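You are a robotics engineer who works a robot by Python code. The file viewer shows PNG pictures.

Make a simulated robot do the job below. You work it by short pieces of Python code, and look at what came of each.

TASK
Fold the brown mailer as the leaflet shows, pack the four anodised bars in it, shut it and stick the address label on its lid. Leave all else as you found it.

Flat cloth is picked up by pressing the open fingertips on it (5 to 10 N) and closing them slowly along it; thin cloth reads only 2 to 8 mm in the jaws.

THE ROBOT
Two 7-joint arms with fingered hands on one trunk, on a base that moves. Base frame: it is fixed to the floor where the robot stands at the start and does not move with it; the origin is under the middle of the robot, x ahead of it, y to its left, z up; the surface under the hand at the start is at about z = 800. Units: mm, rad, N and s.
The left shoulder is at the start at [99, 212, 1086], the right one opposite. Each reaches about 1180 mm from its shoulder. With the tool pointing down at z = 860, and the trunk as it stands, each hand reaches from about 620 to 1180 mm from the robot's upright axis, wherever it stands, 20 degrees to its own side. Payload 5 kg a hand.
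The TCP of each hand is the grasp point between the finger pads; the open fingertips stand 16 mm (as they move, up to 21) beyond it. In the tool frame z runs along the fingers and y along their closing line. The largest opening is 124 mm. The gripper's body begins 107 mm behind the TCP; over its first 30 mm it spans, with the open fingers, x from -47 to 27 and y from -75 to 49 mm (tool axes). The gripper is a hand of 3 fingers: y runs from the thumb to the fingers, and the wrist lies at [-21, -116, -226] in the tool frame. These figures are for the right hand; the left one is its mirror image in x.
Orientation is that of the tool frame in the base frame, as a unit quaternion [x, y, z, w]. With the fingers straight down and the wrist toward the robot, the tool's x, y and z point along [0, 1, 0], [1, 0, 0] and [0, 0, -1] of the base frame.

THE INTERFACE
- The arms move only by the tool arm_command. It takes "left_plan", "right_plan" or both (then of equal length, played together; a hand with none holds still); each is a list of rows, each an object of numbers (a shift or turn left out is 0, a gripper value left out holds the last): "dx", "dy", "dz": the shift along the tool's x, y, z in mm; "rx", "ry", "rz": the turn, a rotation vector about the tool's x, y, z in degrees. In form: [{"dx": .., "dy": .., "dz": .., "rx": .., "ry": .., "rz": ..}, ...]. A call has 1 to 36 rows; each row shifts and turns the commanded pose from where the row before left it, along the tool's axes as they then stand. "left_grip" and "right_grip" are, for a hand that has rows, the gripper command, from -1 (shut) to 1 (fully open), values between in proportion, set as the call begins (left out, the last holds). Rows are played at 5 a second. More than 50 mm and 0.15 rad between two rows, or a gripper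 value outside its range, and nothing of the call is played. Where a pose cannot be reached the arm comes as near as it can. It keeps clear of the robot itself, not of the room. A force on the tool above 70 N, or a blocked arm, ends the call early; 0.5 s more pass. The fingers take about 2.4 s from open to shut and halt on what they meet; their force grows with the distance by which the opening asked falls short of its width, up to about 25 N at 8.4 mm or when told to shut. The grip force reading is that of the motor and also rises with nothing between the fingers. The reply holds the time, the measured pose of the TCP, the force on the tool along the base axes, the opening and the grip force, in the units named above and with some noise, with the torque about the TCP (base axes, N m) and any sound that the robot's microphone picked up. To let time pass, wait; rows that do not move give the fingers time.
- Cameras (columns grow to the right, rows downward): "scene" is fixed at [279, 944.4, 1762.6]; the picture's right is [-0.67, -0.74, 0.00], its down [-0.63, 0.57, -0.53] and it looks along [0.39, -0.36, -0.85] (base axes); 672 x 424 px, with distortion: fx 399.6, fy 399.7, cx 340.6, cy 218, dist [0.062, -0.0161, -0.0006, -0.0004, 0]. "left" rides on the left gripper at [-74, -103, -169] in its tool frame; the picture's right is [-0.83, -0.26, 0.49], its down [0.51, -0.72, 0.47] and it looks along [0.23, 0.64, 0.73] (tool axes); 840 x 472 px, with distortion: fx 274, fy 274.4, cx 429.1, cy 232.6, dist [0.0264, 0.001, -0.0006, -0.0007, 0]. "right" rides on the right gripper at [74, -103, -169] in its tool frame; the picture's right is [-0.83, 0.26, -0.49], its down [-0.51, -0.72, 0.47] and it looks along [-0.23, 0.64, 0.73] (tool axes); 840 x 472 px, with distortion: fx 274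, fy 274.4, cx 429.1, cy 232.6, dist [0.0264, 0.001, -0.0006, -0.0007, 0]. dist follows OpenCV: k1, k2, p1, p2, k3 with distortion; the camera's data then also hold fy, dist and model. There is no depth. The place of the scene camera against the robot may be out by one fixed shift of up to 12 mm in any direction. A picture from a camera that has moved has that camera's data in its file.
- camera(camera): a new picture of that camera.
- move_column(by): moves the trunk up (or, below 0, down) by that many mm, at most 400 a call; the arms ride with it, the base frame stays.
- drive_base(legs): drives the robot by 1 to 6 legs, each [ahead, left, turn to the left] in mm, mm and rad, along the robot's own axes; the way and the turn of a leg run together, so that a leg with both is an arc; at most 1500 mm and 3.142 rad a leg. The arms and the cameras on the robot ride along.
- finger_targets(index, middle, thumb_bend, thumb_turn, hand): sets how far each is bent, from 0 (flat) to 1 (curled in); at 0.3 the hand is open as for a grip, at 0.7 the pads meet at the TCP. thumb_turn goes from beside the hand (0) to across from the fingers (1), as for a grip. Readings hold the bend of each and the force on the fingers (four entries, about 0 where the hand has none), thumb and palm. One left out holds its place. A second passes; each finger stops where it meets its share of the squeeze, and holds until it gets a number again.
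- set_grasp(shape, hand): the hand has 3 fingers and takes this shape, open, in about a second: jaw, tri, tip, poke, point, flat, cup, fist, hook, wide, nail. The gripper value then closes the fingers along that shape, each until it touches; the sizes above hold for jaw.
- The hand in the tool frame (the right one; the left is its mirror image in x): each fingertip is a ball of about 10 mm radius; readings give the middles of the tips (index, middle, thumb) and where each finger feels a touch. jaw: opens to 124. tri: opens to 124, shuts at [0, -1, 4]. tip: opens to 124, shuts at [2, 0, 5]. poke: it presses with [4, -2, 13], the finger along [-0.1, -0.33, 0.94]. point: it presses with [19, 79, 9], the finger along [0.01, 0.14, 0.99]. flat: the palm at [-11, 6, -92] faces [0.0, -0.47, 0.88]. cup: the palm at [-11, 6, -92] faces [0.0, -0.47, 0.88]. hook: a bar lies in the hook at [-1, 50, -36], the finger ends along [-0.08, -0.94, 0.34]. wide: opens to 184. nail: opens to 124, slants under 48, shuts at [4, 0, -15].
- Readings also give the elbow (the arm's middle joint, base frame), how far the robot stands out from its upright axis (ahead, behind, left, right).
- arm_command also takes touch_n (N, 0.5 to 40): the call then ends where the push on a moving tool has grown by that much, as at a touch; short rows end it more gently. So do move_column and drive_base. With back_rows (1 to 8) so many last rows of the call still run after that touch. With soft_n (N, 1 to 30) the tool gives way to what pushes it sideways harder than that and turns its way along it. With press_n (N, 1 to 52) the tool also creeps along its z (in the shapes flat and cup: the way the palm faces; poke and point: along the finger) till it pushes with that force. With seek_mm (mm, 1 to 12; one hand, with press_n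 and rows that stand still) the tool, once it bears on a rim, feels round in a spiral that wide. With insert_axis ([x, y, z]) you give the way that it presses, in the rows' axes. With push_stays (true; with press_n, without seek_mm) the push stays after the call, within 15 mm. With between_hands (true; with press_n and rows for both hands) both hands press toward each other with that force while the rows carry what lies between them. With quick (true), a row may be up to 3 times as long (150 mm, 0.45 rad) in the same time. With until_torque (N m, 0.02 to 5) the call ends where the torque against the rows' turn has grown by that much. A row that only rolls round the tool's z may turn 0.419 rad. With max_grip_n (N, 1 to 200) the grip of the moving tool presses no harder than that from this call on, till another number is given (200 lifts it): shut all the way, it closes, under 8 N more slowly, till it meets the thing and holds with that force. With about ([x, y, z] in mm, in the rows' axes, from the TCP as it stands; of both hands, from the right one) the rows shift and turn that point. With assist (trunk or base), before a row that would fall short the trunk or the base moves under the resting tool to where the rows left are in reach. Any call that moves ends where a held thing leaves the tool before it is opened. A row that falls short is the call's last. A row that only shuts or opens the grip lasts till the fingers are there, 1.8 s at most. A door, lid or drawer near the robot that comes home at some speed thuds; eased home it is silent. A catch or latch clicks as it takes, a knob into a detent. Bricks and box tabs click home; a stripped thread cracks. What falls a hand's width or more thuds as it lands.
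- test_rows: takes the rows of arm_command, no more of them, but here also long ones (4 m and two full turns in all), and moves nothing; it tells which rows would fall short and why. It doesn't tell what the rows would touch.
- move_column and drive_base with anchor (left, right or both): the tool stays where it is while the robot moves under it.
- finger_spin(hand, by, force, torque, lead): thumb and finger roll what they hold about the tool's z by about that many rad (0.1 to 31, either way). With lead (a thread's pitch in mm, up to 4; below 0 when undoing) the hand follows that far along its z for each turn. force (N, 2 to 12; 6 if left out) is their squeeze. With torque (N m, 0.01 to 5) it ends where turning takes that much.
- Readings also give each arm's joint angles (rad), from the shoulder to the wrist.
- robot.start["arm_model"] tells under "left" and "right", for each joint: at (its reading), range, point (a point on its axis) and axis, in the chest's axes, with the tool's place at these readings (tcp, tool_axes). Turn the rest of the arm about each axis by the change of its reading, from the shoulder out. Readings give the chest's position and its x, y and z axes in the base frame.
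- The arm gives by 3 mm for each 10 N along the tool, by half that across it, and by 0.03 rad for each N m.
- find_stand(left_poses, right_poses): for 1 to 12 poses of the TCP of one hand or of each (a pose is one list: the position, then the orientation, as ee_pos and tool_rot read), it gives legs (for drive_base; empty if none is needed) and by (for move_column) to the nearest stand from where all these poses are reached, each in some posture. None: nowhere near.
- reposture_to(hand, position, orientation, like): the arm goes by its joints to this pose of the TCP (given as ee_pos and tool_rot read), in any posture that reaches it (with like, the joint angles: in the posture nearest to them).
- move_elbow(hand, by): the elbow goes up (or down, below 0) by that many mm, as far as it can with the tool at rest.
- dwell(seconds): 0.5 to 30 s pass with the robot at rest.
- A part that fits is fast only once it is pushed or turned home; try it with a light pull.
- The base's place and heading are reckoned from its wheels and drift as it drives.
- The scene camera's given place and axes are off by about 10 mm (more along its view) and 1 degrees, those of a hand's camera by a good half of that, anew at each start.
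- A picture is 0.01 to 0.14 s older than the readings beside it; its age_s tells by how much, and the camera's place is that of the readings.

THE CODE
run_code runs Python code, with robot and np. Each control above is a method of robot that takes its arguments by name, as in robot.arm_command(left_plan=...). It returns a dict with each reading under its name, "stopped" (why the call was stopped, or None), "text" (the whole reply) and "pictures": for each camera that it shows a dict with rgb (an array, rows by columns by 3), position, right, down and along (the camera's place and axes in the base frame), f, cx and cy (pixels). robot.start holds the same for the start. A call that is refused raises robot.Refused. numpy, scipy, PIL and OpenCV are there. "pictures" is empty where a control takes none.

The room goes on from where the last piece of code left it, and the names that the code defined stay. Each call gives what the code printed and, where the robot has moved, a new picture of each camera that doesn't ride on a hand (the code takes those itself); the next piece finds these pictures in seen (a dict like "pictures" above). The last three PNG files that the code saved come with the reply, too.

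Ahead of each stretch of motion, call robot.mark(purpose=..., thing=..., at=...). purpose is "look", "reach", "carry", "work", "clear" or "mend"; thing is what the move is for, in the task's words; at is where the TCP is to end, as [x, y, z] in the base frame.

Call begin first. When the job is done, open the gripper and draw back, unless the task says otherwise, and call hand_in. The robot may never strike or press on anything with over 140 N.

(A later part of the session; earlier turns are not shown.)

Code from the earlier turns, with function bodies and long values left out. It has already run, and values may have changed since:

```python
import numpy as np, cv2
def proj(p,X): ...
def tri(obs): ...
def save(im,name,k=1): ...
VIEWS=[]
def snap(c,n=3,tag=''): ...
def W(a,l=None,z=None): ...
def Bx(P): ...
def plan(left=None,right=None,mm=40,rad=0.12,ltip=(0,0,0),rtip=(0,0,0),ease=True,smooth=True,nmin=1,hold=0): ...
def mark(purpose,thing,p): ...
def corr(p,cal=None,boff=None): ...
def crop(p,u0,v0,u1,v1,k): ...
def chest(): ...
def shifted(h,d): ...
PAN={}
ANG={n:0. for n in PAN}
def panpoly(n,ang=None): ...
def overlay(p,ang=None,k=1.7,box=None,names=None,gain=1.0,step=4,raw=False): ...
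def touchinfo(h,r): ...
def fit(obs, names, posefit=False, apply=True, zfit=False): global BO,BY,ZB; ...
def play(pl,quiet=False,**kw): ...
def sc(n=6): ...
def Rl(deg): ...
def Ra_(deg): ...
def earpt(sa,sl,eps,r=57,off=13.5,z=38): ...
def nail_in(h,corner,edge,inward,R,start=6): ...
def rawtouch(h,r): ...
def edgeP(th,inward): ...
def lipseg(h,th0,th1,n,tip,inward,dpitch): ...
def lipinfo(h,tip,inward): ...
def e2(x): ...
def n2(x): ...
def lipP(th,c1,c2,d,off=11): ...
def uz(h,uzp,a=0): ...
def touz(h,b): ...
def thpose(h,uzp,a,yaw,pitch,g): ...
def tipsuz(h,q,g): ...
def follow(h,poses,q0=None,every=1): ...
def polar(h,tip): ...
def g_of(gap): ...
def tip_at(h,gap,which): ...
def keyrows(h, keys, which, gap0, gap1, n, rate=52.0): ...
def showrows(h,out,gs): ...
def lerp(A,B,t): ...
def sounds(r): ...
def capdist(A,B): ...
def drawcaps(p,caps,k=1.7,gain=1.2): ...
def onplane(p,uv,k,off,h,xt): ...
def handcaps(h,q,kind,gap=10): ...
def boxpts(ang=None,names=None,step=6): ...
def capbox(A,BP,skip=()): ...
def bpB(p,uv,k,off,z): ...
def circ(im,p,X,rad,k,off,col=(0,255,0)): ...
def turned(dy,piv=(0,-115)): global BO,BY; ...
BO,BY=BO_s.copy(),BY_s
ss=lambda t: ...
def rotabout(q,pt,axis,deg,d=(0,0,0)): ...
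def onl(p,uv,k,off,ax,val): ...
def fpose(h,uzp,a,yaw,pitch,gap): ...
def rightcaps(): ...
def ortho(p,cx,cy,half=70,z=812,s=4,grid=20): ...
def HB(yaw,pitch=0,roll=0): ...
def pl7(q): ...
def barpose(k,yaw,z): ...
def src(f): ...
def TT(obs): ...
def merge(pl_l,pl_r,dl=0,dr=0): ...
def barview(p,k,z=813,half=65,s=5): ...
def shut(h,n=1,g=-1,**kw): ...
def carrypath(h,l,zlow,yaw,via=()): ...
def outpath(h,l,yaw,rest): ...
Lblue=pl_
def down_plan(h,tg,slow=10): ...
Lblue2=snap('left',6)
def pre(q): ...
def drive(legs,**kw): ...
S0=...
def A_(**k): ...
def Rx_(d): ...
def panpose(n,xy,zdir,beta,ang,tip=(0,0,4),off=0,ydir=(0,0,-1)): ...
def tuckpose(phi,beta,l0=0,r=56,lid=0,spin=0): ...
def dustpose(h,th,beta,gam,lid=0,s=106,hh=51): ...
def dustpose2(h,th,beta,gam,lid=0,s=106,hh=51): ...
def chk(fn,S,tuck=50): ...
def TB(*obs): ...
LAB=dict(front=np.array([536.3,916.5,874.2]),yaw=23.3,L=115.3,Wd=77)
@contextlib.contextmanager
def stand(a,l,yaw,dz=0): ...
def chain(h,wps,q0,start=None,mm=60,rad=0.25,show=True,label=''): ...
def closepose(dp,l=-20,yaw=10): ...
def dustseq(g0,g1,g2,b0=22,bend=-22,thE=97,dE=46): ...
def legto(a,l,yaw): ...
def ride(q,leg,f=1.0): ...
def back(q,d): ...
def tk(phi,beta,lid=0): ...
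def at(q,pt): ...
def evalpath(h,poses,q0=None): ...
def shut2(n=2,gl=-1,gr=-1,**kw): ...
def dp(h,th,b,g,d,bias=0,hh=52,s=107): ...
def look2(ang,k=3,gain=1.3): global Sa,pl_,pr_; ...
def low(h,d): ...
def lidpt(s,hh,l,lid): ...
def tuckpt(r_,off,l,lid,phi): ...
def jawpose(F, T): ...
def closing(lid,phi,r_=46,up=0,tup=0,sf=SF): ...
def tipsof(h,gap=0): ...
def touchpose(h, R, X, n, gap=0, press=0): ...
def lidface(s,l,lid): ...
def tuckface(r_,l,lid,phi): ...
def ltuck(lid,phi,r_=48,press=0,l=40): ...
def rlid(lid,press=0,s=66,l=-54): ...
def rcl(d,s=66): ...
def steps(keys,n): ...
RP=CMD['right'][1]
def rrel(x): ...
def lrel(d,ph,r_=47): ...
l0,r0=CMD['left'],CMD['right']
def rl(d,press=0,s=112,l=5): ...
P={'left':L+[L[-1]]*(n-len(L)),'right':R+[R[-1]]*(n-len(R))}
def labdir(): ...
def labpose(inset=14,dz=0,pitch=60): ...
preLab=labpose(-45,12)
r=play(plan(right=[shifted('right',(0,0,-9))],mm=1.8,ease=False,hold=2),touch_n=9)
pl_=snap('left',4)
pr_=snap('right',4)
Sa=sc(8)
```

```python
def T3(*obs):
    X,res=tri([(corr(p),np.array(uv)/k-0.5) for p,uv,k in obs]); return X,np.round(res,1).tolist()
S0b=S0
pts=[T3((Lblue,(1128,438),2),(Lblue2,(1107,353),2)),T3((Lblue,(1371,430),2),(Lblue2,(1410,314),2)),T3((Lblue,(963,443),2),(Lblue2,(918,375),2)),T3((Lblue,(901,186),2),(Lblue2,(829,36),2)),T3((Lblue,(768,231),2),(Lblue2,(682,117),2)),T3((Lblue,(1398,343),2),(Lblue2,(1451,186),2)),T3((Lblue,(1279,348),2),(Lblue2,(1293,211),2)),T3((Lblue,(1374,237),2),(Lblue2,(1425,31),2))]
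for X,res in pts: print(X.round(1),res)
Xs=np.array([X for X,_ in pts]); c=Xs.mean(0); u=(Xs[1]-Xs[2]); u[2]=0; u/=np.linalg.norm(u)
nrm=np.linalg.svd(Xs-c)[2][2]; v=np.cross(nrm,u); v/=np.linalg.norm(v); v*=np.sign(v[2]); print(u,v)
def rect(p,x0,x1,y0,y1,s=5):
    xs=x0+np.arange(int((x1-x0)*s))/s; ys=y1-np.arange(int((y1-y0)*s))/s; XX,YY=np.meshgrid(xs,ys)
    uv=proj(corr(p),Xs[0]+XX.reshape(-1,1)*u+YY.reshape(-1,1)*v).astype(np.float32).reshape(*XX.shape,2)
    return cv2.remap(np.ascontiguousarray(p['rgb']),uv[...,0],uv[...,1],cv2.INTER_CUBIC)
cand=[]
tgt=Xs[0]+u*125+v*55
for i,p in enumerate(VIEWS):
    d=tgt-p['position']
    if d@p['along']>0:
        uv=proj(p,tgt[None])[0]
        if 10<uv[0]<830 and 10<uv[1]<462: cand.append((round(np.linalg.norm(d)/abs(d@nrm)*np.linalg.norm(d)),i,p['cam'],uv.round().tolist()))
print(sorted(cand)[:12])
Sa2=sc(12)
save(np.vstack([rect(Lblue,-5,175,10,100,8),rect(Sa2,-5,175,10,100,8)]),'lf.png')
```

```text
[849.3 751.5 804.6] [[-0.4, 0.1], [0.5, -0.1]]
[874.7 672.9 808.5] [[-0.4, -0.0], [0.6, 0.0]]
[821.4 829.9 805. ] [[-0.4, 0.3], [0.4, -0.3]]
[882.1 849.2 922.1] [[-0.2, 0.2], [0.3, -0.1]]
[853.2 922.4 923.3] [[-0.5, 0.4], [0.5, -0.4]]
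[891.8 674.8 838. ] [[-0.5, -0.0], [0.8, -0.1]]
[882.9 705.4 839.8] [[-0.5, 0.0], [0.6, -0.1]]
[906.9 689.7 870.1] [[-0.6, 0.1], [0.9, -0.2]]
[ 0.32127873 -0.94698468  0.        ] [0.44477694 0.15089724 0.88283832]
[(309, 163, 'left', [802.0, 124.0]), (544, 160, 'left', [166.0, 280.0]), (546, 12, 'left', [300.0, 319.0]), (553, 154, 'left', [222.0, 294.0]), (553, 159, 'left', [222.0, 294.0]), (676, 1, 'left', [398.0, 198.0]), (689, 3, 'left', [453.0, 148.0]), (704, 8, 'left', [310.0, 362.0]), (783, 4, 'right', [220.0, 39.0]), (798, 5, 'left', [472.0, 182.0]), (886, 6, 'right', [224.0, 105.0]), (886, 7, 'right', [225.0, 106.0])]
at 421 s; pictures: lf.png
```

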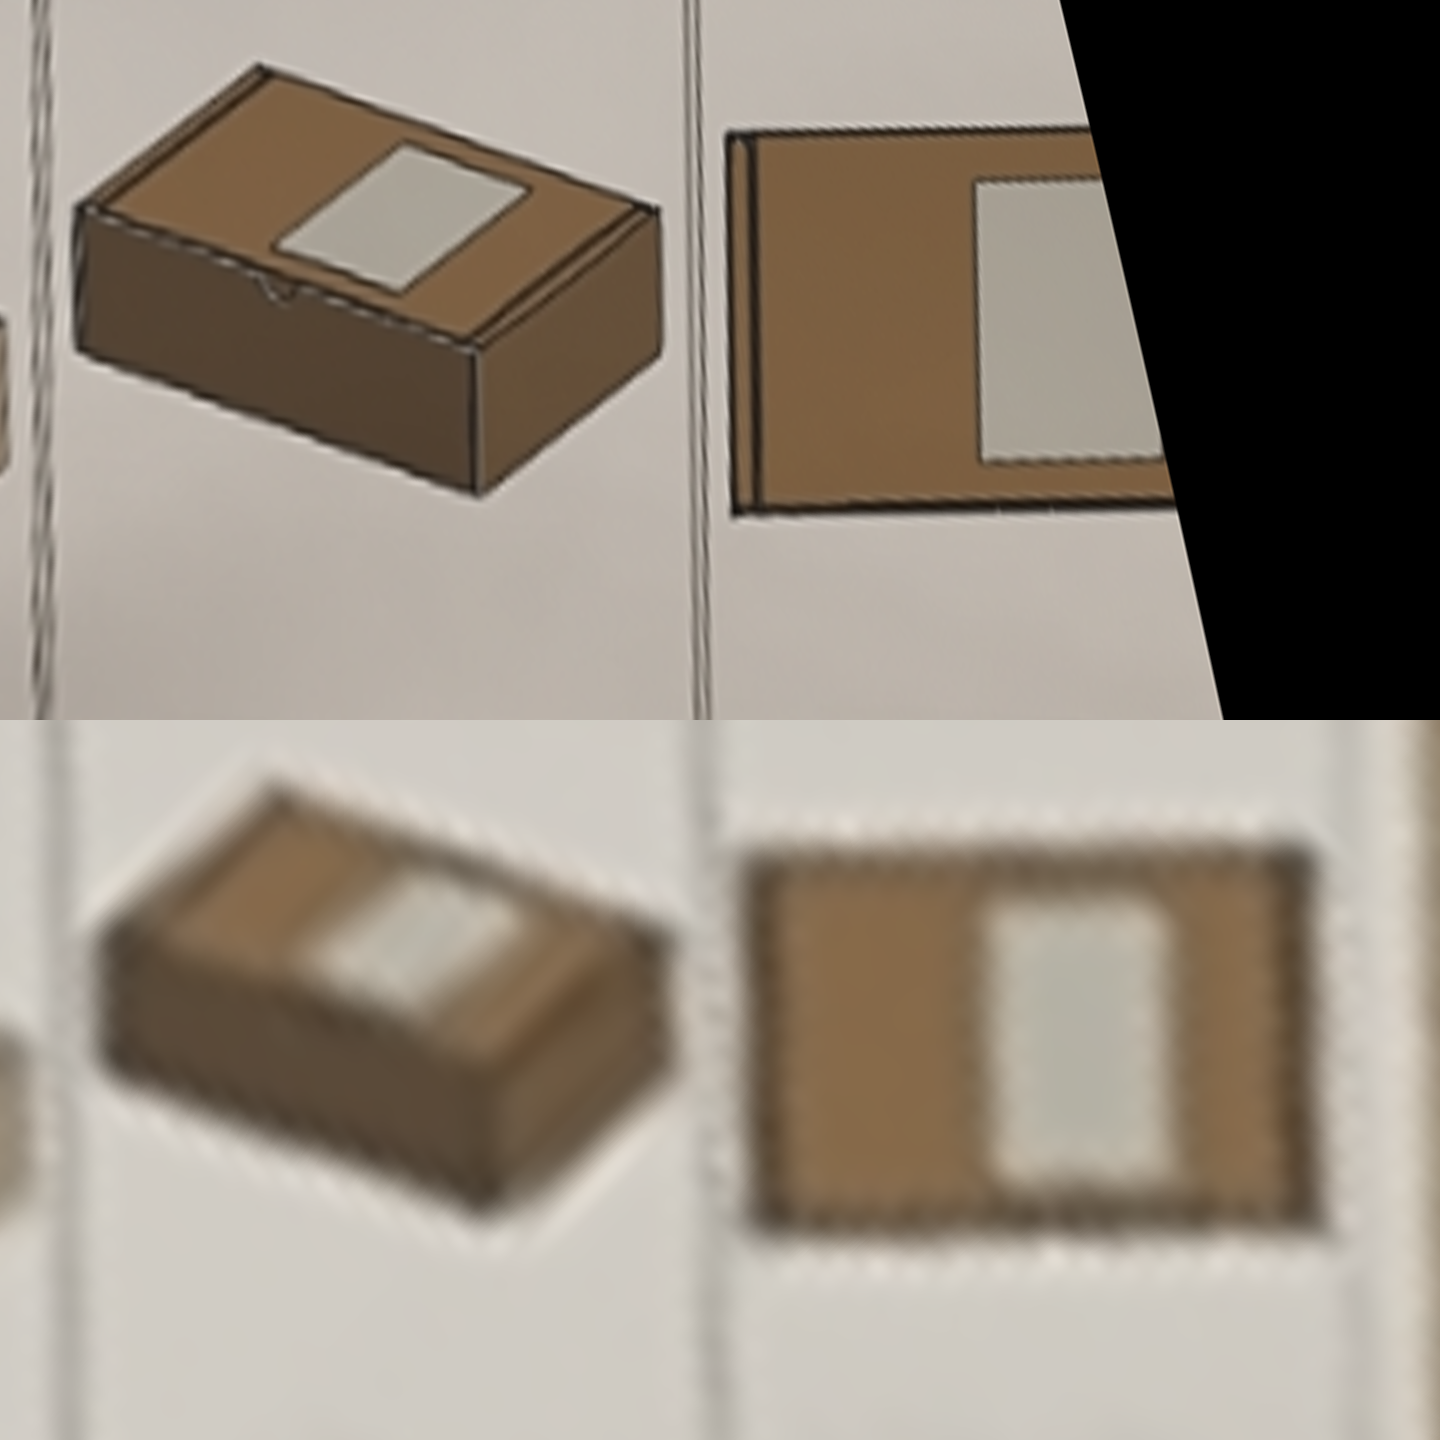

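```python
waitR=(W(68,-25,165),RP)
mark('clear','lid of the mailer',waitR[0])
r=play(plan(right=[shifted('right',(0,0,14)),(W(20,5,150),RP),waitR],mm=24,nmin=6))
pl_=snap('left',4); pr_=snap('right',4); Sa=sc(8)
save(np.clip(crop(pl_,410,210,620,472,4)*1.5,0,255).astype(np.uint8),'l.png')
save(np.clip(crop(pr_,120,100,520,472,3.0)*1.2,0,255).astype(np.uint8),'r.png')
save(np.clip(crop(Sa,380,50,490,150,10)*1.5,0,255).astype(np.uint8),'s.png')
```

```text
R t=422.9 tcp[ 68.7 -24.3 164.6] err[ 0.7  0.7 -0.4] 0.5deg F[-0.3  0.1  0. ] gap 26.2 ff[0.0, 0.0, 0.0, 0.1, 0.1, 0.1]
   tips[[60.6, -0.8, 168.9], [84.0, -0.8, 168.5], [69.3, -44.9, 151.4]] q[2.162, 0.719, -1.854, 1.499, -0.464, 0.778, 1.813] elb[-229. -506.  426.]
at 423 s; pictures: scene, l.png, r.png, s.png
```

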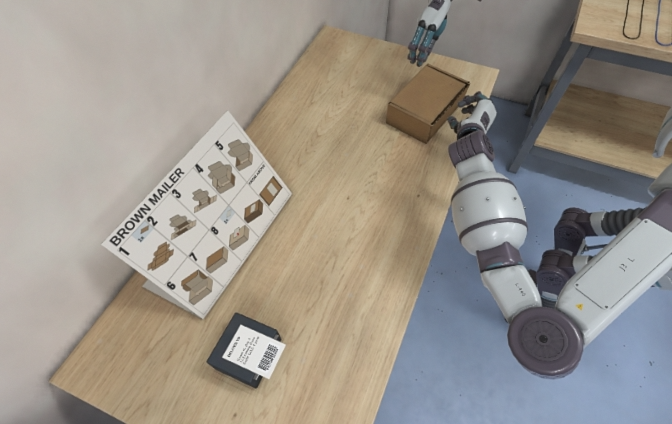

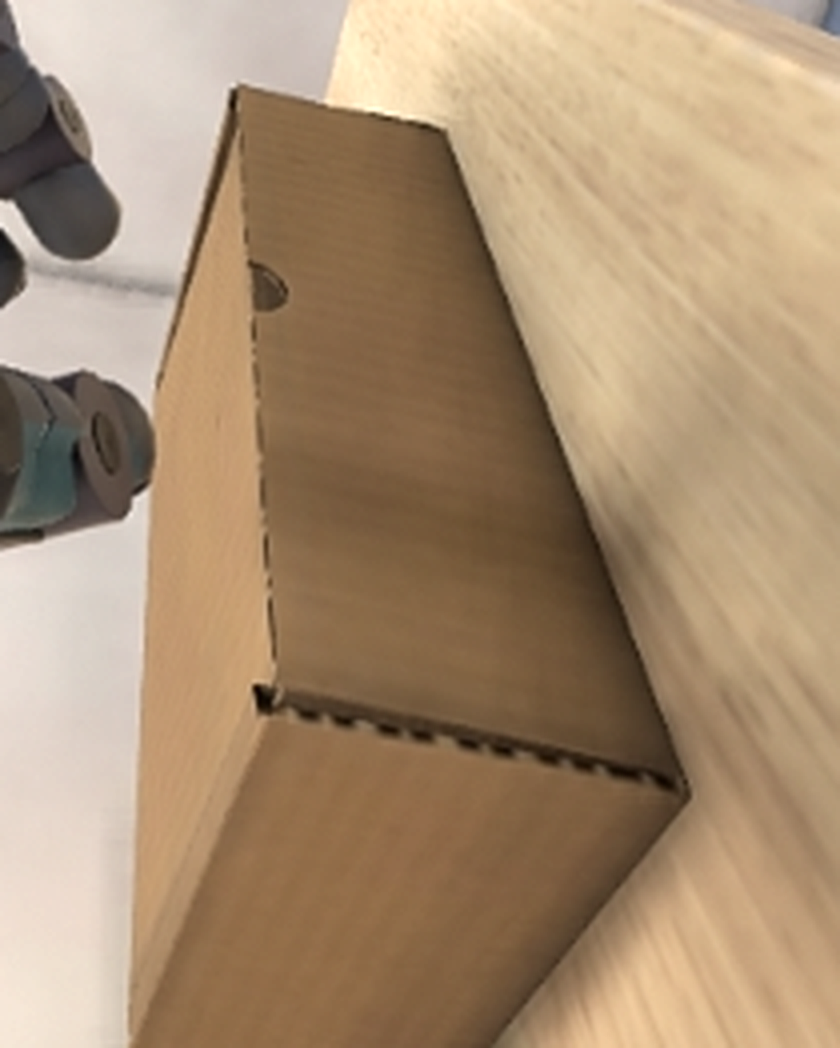

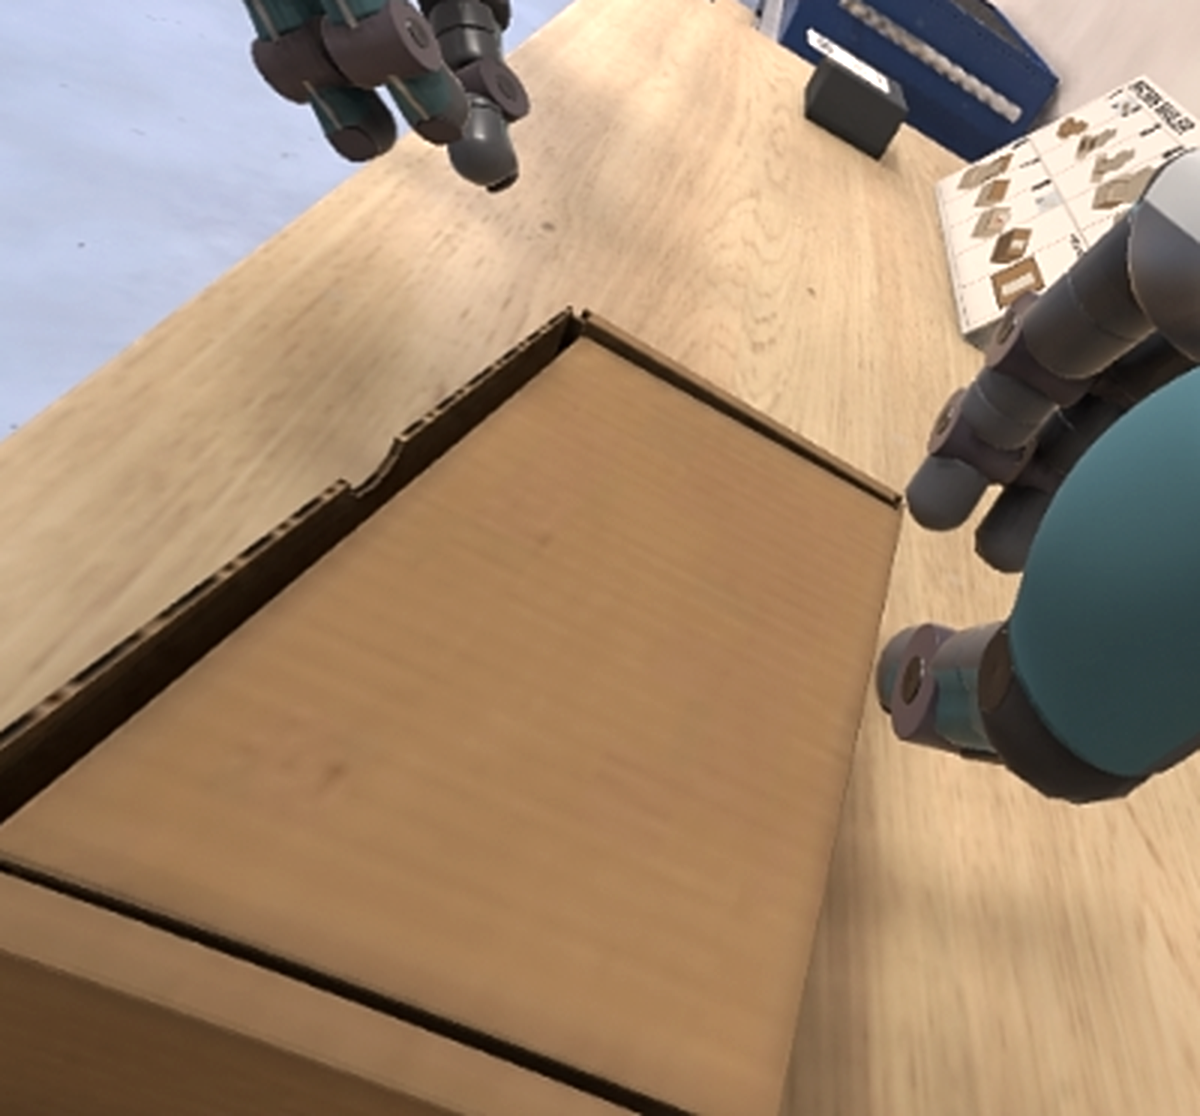

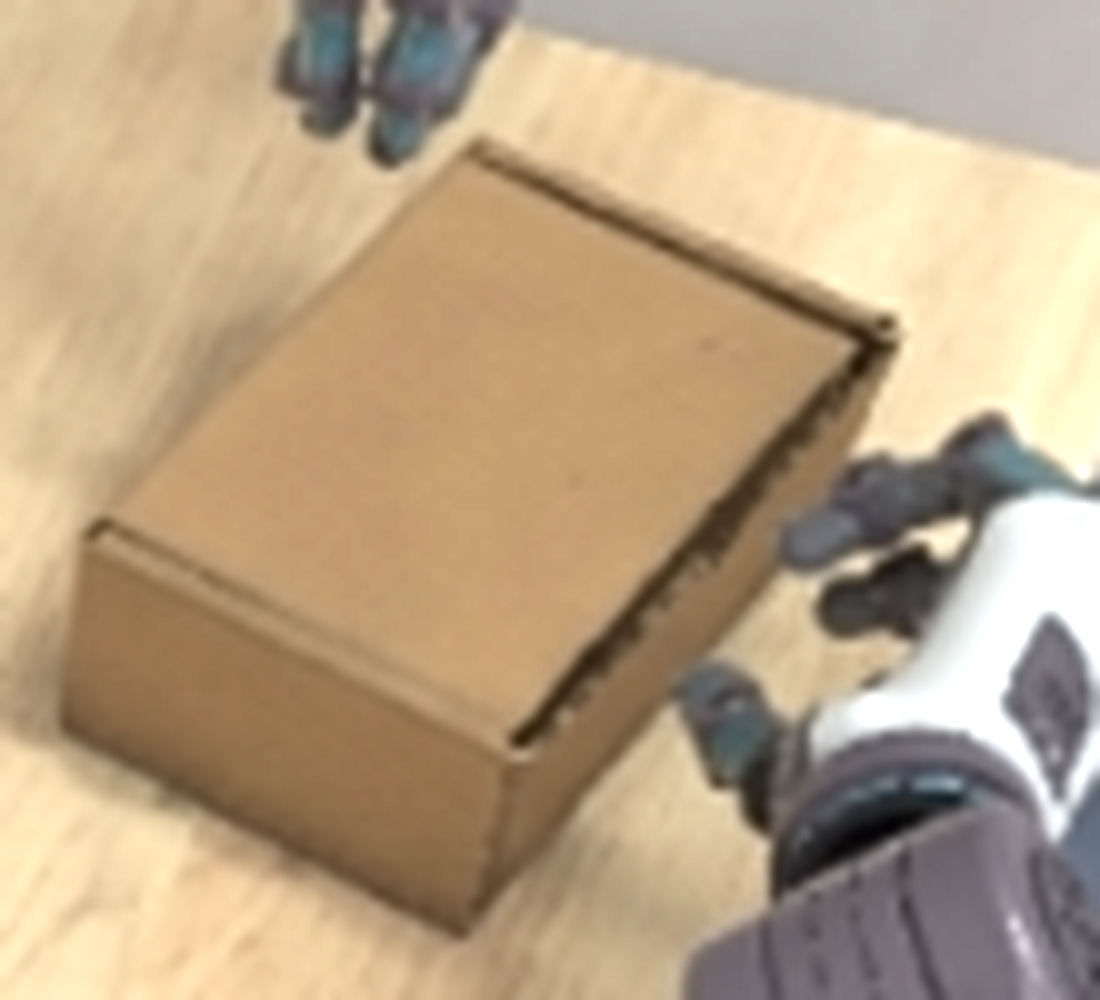

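```python
print({k:(np.round(v,1) if isinstance(v,(np.ndarray,list)) else v) for k,v in PAN.items()} if isinstance(PAN,dict) else PAN)
ANG['lid']=94.5; ANG['tuck']=87
for n in ['base','front','back','lid','sideL','sideR','brL','brR']:
    print(n, panpoly(n,ANG).round(1).tolist())
Sa=sc(8); pl_=snap('left',4); pr_=snap('right',4)
save(overlay(Sa,ANG,k=8,box=(380,50,490,160),names=['front','lid','sideL','sideR','back']),'a.png')
save(overlay(pl_,ANG,k=2,names=['front','lid','sideL','sideR','back']),'b.png')
save(overlay(pr_,ANG,k=2,names=['front','lid','sideL','sideR','back']),'c.png')
```

```text
{'base': (None, array([0., 0., 0.]), array([1., 0., 0.]), array([[ -76.5, -118. ,    0. ],
       [ -76.5,  118. ,    0. ],
       [  76.5,  118. ,    0. ],
       [  76.5, -118. ,    0. ]])), 'front': ('base', array([-76.5,   0. ,   0. ]), array([0., 1., 0.]), array([[ -76.5,  116. ,    0. ],
       [-157. ,  116. ,    0. ],
       [-157. ,   11. ,    0. ],
       [-149. ,    8. ,    0. ],
       [-146. ,    0. ,    0. ],
       [-149. ,   -8. ,    0. ],
       [-157. ,  -11. ,    0. ],
       [-157. , -116. ,    0. ],
       [ -76.5, -116. ,    0. ]])), 'back': ('base', array([76.5,  0. ,  0. ]), array([ 0., -1.,  0.]), array([[  76.5,  116. ,    0. ],
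       [ 158. ,  116. ,    0. ],
       [ 158. , -116. ,    0. ],
       [  76.5, -116. ,    0. ]])), 'lid': ('back', array([158.,   0.,   0.]), array([ 0., -1.,  0.]), array([[ 158. ,  107.5,    0. ],
       [ 308. ,  107.5,    0. ],
       [ 308. , -107.5,    0. ],
       [ 158. , -107.5,    0. ]])), 'tuck': ('lid', array([308.,   0.,   0.]), array([ 0., -1.,  0.]), array([[ 308.,  103.,    0.],
       [ 367.,  103.,    0.],
       [ 378.,   98.,    0.],
       [ 382.,   88.,    0.],
       [ 382.,  -88.,    0.],
       [ 378.,  -98.,    0.],
       [ 367., -103.,    0.],
       [ 308., -103.,    0.]])), 'feL': ('front', array([  0., 116.,   0.]), array([1., 0., 0.]), array([[ -78.5,  116. ,    0. ],
       [ -78.5,  184. ,    0. ],
       [ -82. ,  188. ,    0. ],
       [-138. ,  188. ,    0. ],
       [-151. ,  162. ,    0. ],
       [-155. ,  116. ,    0. ]])), 'beL': ('back', array([  0., 116.,   0.]), array([1., 0., 0.]), array([[ 79.5, 116. ,   0. ],
       [ 79.5, 184. ,   0. ],
       [ 83. , 188. ,   0. ],
       [139. , 188. ,   0. ],
       [152. , 162. ,   0. ],
       [156. , 116. ,   0. ]])), 'sideL': ('base', array([  0., 118.,   0.]), array([1., 0., 0.]), array([[-77.5, 118. ,   0. ],
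       [-77.5, 199. ,   0. ],
       [ 77.5, 199. ,   0. ],
       [ 77.5, 118. ,   0. ]])), 'brL': ('sideL', array([  0., 199.,   0.]), array([1., 0., 0.]), array([[-74., 199.,   0.],
       [-74., 207.,   0.],
       [ 74., 207.,   0.],
       [ 74., 199.,   0.]])), 'inL': ('brL', array([  0., 207.,   0.]), array([1., 0., 0.]), array([[-74. , 207. ,   0. ],
       [-70.5, 285. ,   0. ],
       [-53. , 285. ,   0. ],
       [-52. , 288. ,   0. ],
       [-28. , 288. ,   0. ],
       [-27. , 285. ,   0. ],
       [ 27. , 285. ,   0. ],
       [ 28. , 288. ,   0. ],
       [ 52. , 288. ,   0. ],
       [ 53. , 285. ,   0. ],
       [ 70.5, 285. ,   0. ],
       [ 74. , 207. ,   0. ]])), 'dfL': ('lid', array([  0. , 107.5,   0. ]), array([1., 0., 0.]), array([[160. , 107.5,   0. ],
       [165. , 125. ,   0. ],
       [180. , 143. ,   0. ],
       [200. , 162. ,   0. ],
       [227. , 179. ,   0. ],
       [275. , 179. ,   0. ],
       [300. , 107.5,   0. ]])), 'feR': ('front', array([   0., -116.,    0.]), array([-1.,  0.,  0.]), array([[ -78.5, -116. ,    0. ],
       [ -78.5, -184. ,    0. ],
       [ -82. , -188. ,    0. ],
       [-138. , -188. ,    0. ],
       [-151. , -162. ,    0. ],
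       [-155. , -116. ,    0. ]])), 'beR': ('back', array([   0., -116.,    0.]), array([-1.,  0.,  0.]), array([[  79.5, -116. ,    0. ],
       [  79.5, -184. ,    0. ],
       [  83. , -188. ,    0. ],
       [ 139. , -188. ,    0. ],
       [ 152. , -162. ,    0. ],
       [ 156. , -116. ,    0. ]])), 'sideR': ('base', array([   0., -118.,    0.]), array([-1.,  0.,  0.]), array([[ -77.5, -118. ,    0. ],
       [ -77.5, -199. ,    0. ],
       [  77.5, -199. ,    0. ],
       [  77.5, -118. ,    0. ]])), 'brR': ('sideR', array([   0., -199.,    0.]), array([-1.,  0.,  0.]), array([[ -74., -199.,    0.],
       [ -74., -207.,    0.],
       [  74., -207.,    0.],
       [  74., -199.,    0.]])), 'inR': ('brR', array([   0., -207.,    0.]), array([-1.,  0.,  0.]), array([[ -74. , -207. ,    0. ],
       [ -70.5, -285. ,    0. ],
       [ -53. , -285. ,    0. ],
       [ -52. , -288. ,    0. ],
       [ -28. , -288. ,    0. ],
       [ -27. , -285. ,    0. ],
       [  27. , -285. ,    0. ],
       [  28. , -288. ,    0. ],
       [  52. , -288. ,    0. ],
       [  53. , -285. ,    0. ],
       [  70.5, -285. ,    0. ],
       [  74. , -207. ,    0. ]])), 'dfR': ('lid', array([   0. , -107.5,    0. ]), array([-1.,  0.,  0.]), array([[ 160. , -107.5,    0. ],
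       [ 165. , -125. ,    0. ],
       [ 180. , -143. ,    0. ],
       [ 200. , -162. ,    0. ],
       [ 227. , -179. ,    0. ],
       [ 275. , -179. ,    0. ],
       [ 300. , -107.5,    0. ]]))}
base [[-76.5, -118.0, 1.3], [-76.5, 118.0, 1.3], [76.5, 118.0, 1.3], [76.5, -118.0, 1.3]]
front [[-76.5, 116.0, 1.3], [-81.0, 116.0, 81.7], [-81.0, 11.0, 81.7], [-80.5, 8.0, 73.7], [-80.4, 0.0, 70.7], [-80.5, -8.0, 73.7], [-81.0, -11.0, 81.7], [-81.0, -116.0, 81.7], [-76.5, -116.0, 1.3]]
back [[76.5, 116.0, 1.3], [80.8, 116.0, 82.7], [80.8, -116.0, 82.7], [76.5, -116.0, 1.3]]
lid [[80.8, 107.5, 82.7], [-69.2, 107.5, 78.8], [-69.2, -107.5, 78.8], [80.8, -107.5, 82.7]]
sideL [[-77.5, 118.0, 1.3], [-77.5, 117.3, 82.3], [77.5, 117.3, 82.3], [77.5, 118.0, 1.3]]
sideR [[-77.5, -118.0, 1.3], [-77.5, -117.4, 82.3], [77.5, -117.4, 82.3], [77.5, -118.0, 1.3]]
brL [[-74.0, 117.3, 82.3], [-74.0, 109.3, 82.2], [74.0, 109.3, 82.2], [74.0, 117.3, 82.3]]
brR [[-74.0, -117.4, 82.3], [-74.0, -109.4, 82.5], [74.0, -109.4, 82.5], [74.0, -117.4, 82.3]]
at 423 s; pictures: a.png, b.png, c.png
```

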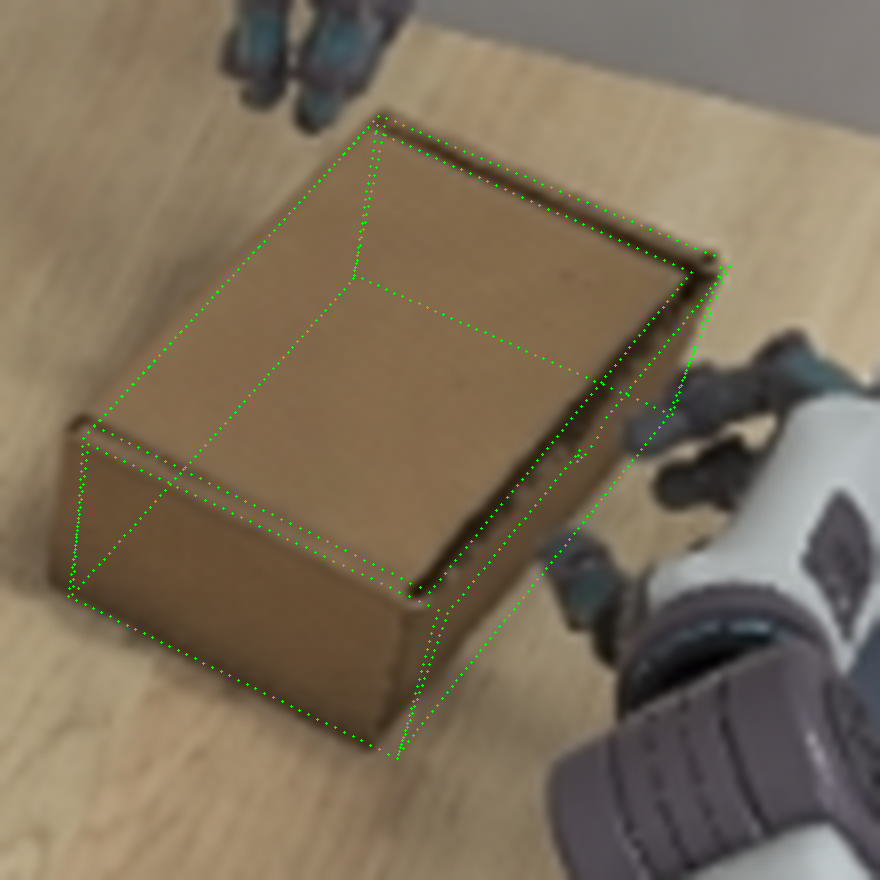

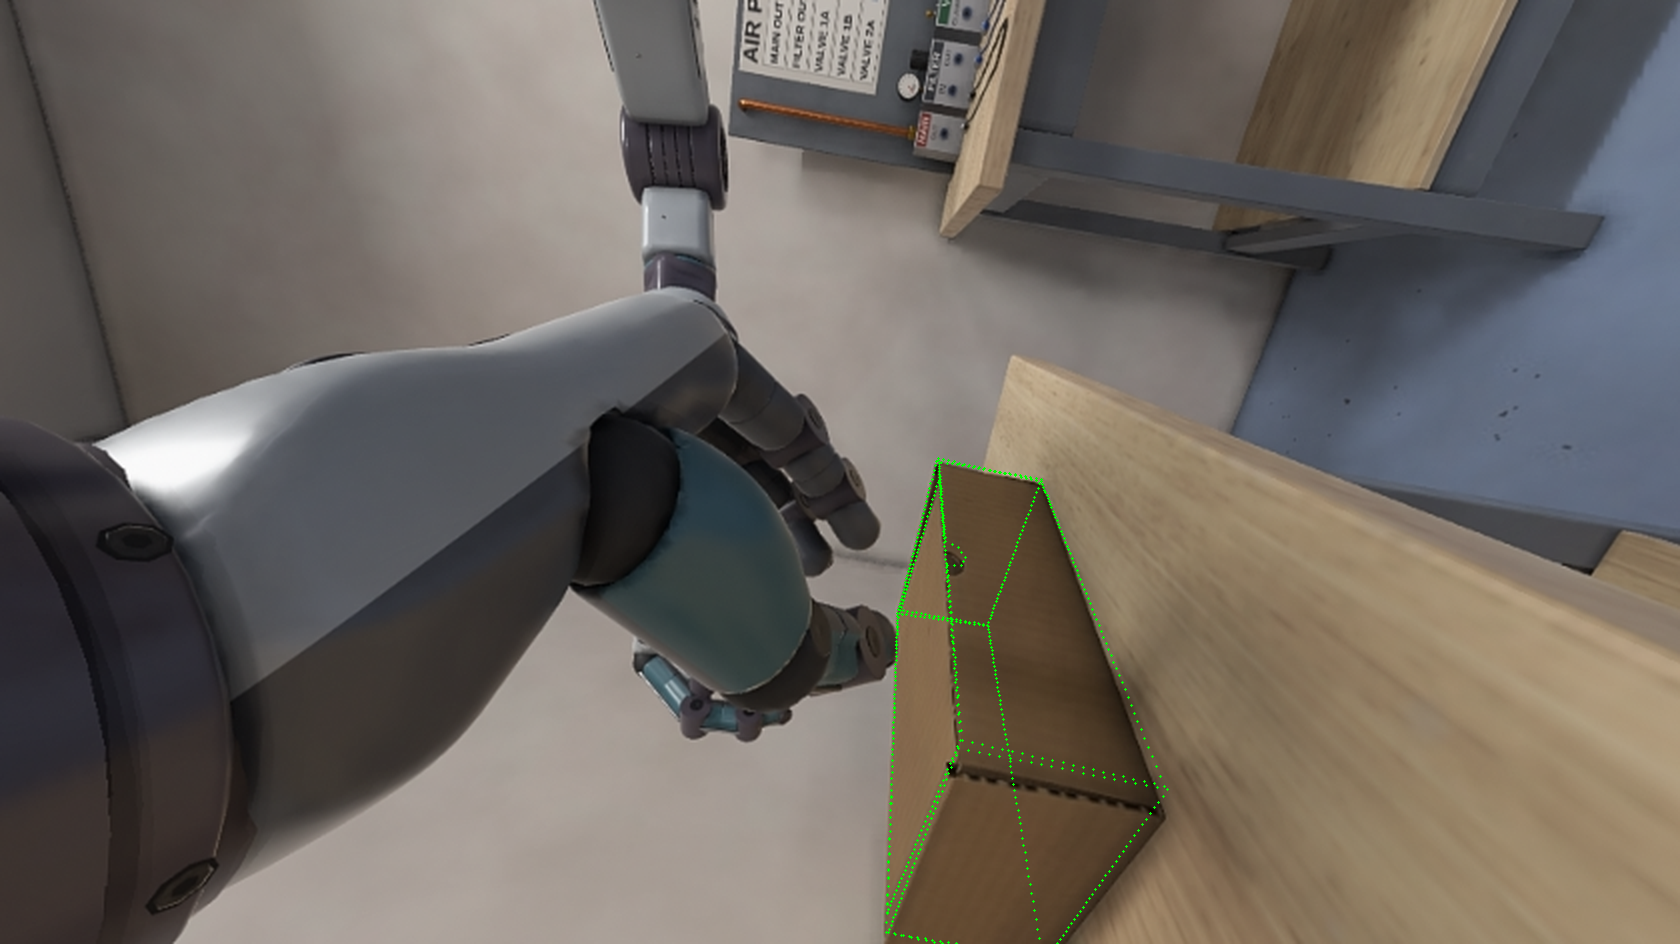

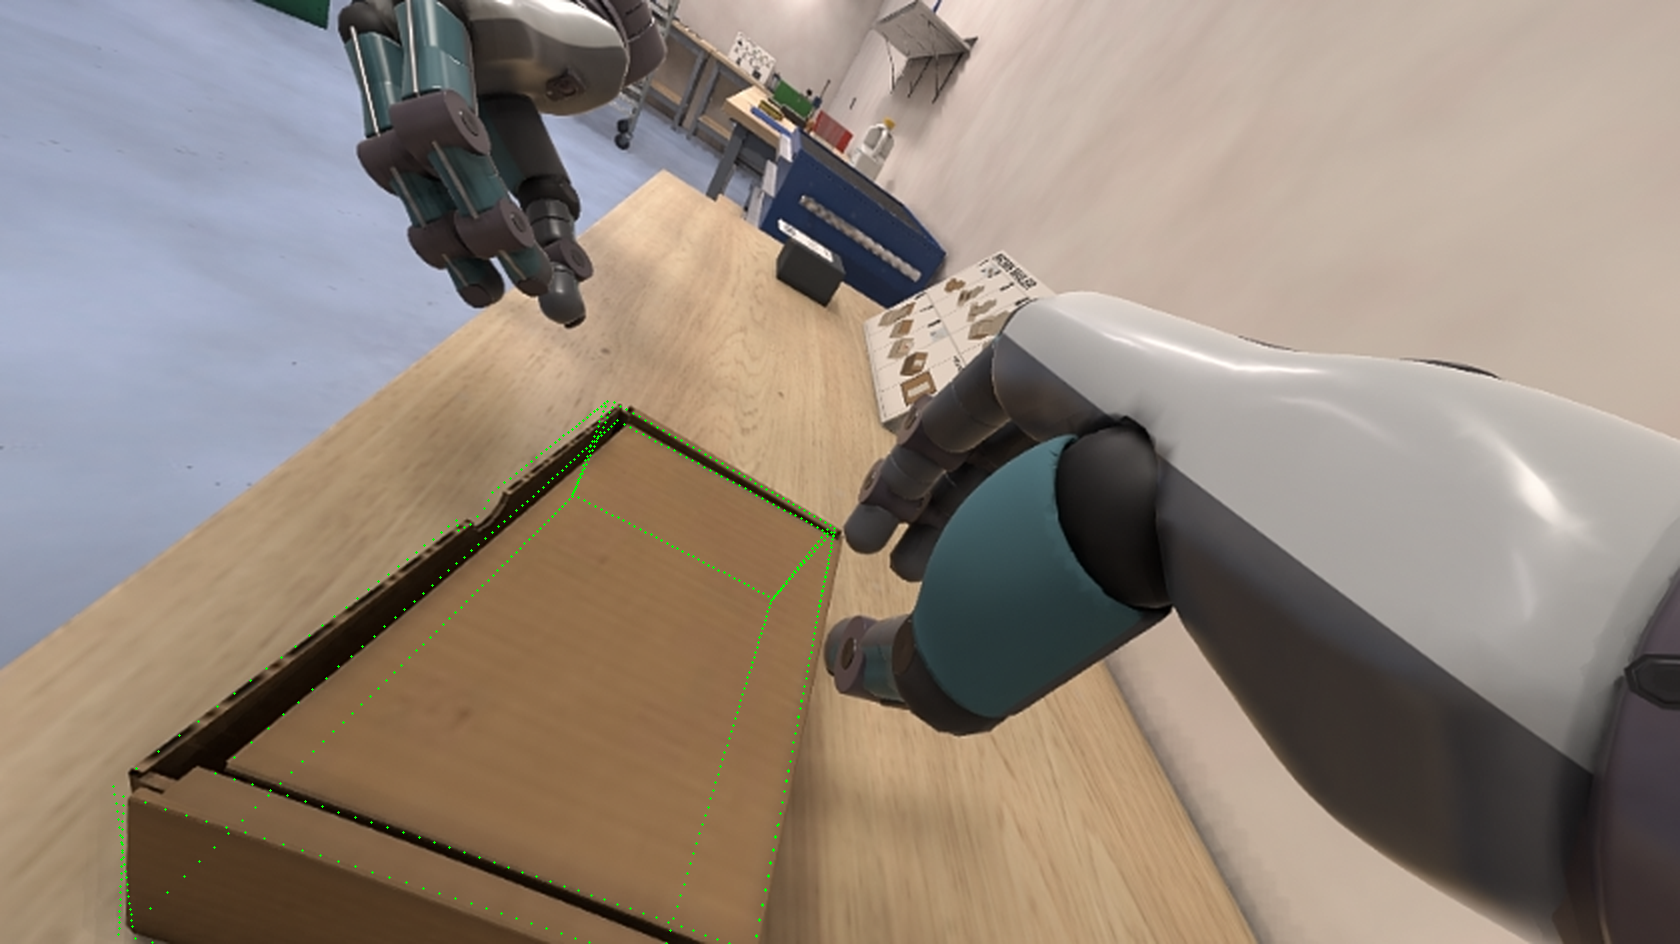

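```python
obs=[(Sa,'sideL',(77.5,118),(62,725),10,(380,50)),(Sa,'sideL',(-77.5,118),(462,938),10,(380,50)),(Sa,'sideL',(77.5,199),(88,540),10,(380,50)),
(Sa,'sideR',(77.5,-199),(480,138),10,(380,50)),(Sa,'sideR',(-77.5,-199),(893,322),10,(380,50)),
(pl_,'front',(-157,-116),(238,86),4,(410,210)),(pl_,'base',(-76.5,-118),(443,128),4,(410,210)),(pl_,'sideL',(-77.5,118),(690,795),4,(410,210)),
(pr_,'front',(-157,116),(570,307),3,(120,100)),(pr_,'sideL',(77.5,199),(902,497),3,(120,100)),(pr_,'lid',(308,107.5),(582,337),3,(120,100)),(pr_,'lid',(308,-107.5),(0,855),3,(120,100)),
(pr_,'front',(-157,-116),(133,773),2,(0,0)),(pr_,'sideR',(-77.5,-118),(130,928),2,(0,0))]
fit(obs,['lid'],posefit=True,apply=True)
print(BO,BY,ANG['lid'])
save(overlay(Sa,ANG,k=8,box=(380,50,490,160),names=['front','lid','sideL','sideR','back']),'a.png')
save(overlay(pl_,ANG,k=2,names=['front','lid','sideL','sideR','back']),'b.png')
save(overlay(pr_,ANG,k=2,names=['front','lid','sideL','sideR','back']),'c.png')
```

```text
{'lid': np.float64(95.1), 'da': np.float64(4.1), 'dl': np.float64(0.5), 'dyaw': np.float64(-1.5)} res [0.8, 0.8, 1.2, 0.5, 0.6, 0.4, 0.3, 0.6, 0.5, 0.6, -0.3, -0.9, -0.1, -0.4, -1.2, -5.1, 0.3, 0.6, -1.1, 0.4, 0.7, 1.2, -4.0, -0.5, 0.6, 1.6, 2.5, -2.1]
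[848.68780507  45.30792347 800.        ] 0.16721326310886422 95.05073656987189
at 423 s; pictures: a.png, b.png, c.png
```

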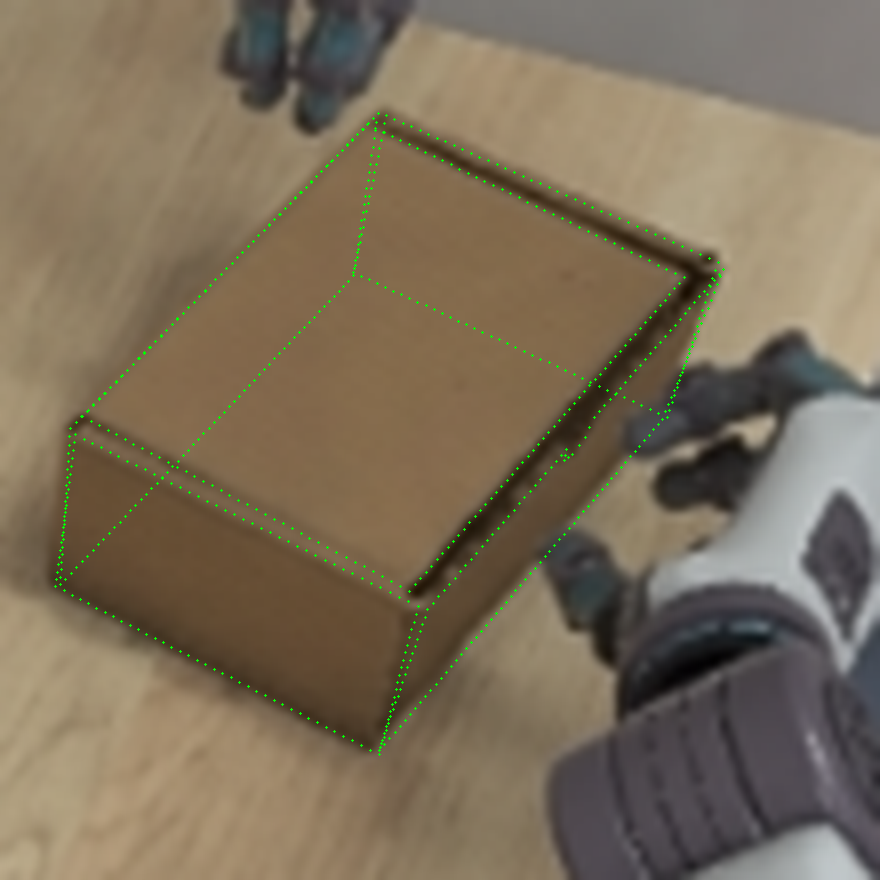

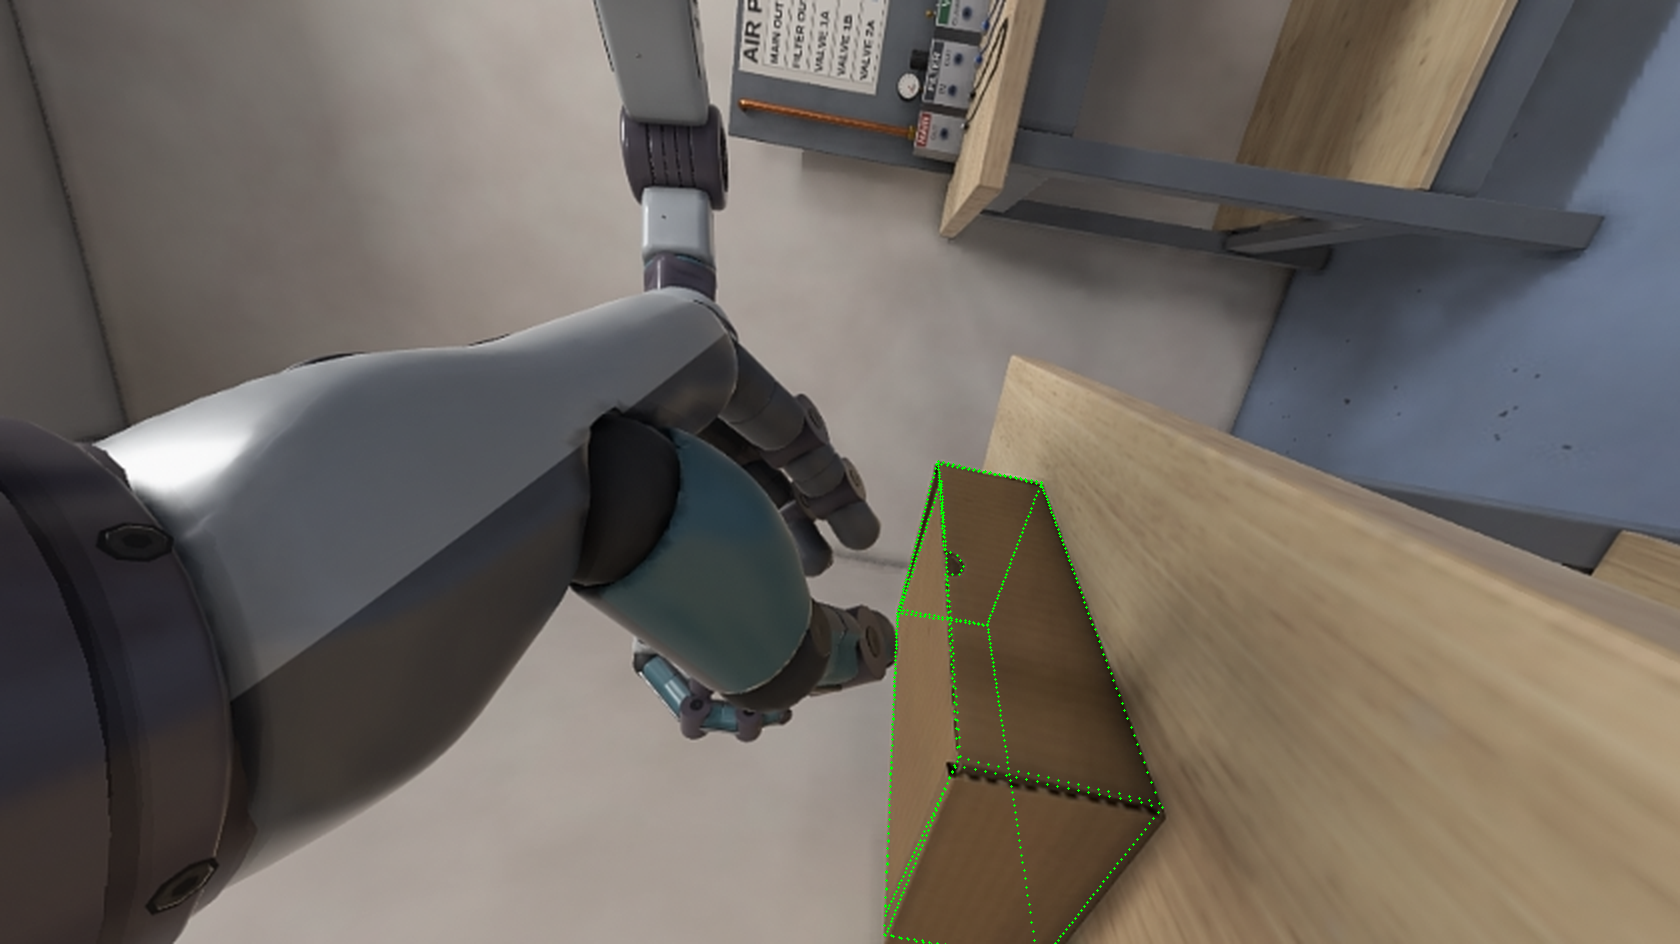

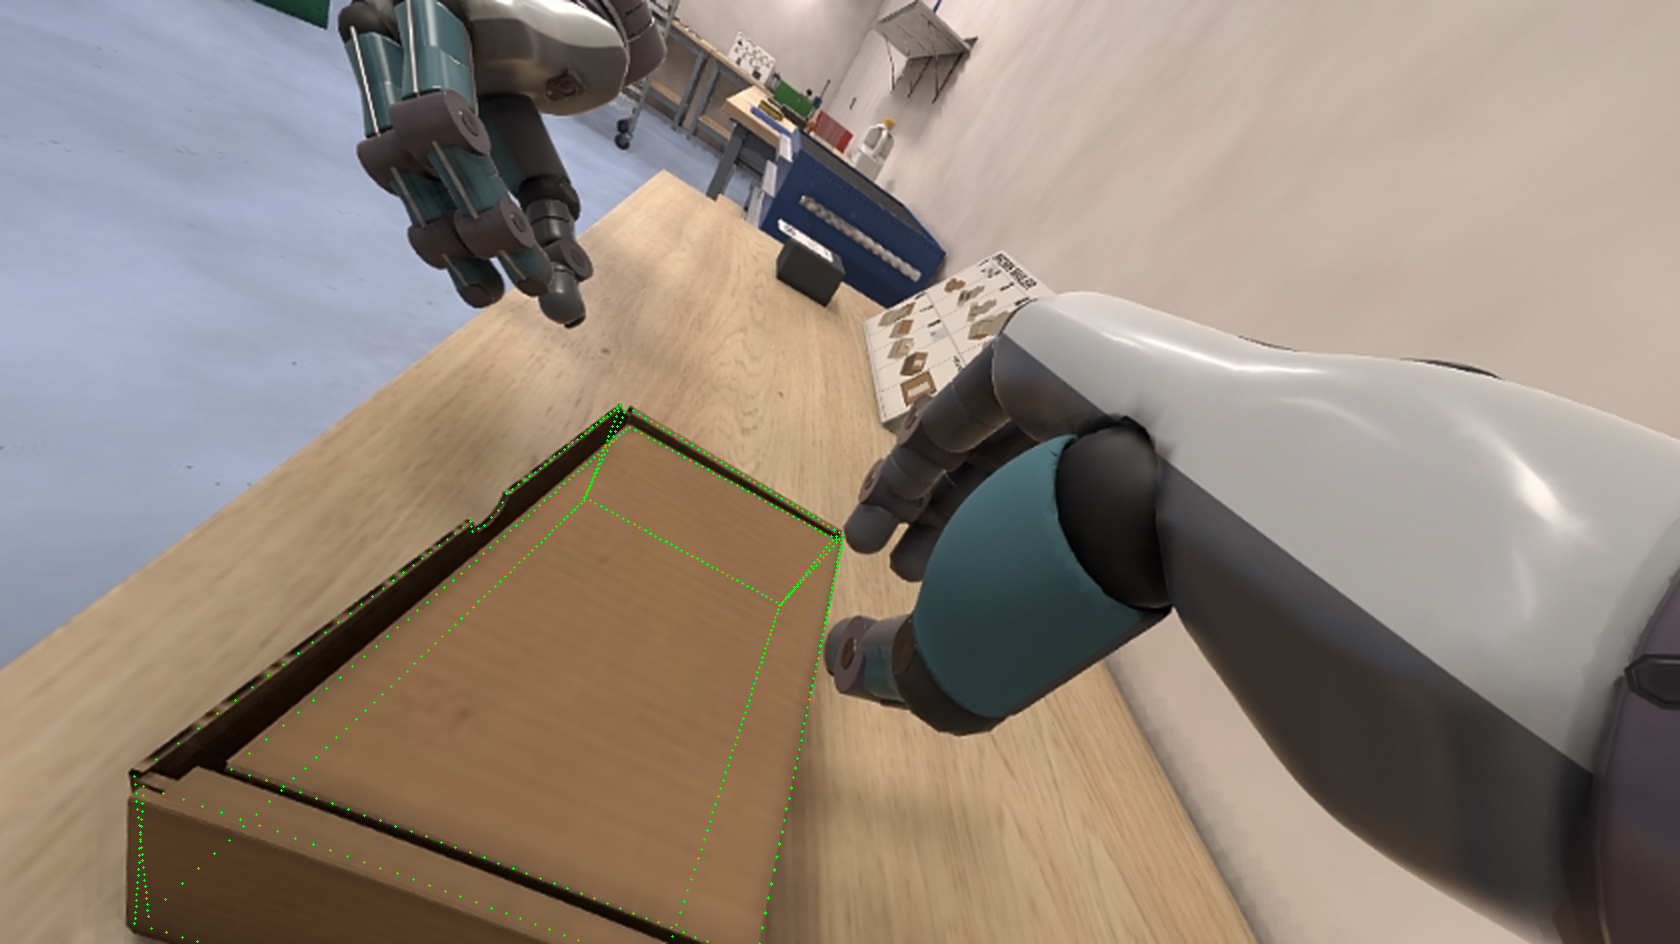

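```python
C=np.array([880,800,900.])
sc_=[]
for i,p in enumerate(VIEWS):
    try:
        c=corr(p); d=C-np.array(c['position']); 
        z=d@np.array(c['along'])
        if z>50:
            uv=proj(c,C)[0]
            if 30<uv[0]<810 and 20<uv[1]<450: sc_.append((np.linalg.norm(d),i,p.get('cam'),uv.round()))
    except Exception as e: pass
sc_.sort(key=lambda t:t[0]); print(len(VIEWS),sc_[:8])
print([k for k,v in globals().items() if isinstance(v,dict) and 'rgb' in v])
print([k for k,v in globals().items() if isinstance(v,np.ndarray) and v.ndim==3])
save(crop(Sa,0,0,672,424,2.6),'a.png')
```

```text
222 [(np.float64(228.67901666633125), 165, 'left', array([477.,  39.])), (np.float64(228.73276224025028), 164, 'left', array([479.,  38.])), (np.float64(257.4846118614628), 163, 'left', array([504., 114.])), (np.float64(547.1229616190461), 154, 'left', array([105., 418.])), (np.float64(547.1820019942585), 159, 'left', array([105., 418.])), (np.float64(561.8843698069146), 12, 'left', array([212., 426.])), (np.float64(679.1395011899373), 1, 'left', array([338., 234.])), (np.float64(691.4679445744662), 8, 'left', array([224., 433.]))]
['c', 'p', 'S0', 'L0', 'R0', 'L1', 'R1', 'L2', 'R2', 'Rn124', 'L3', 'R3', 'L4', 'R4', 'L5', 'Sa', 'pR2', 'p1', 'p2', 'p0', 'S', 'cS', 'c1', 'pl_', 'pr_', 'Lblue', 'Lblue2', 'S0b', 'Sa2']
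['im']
at 423 s; pictures: a.png
```

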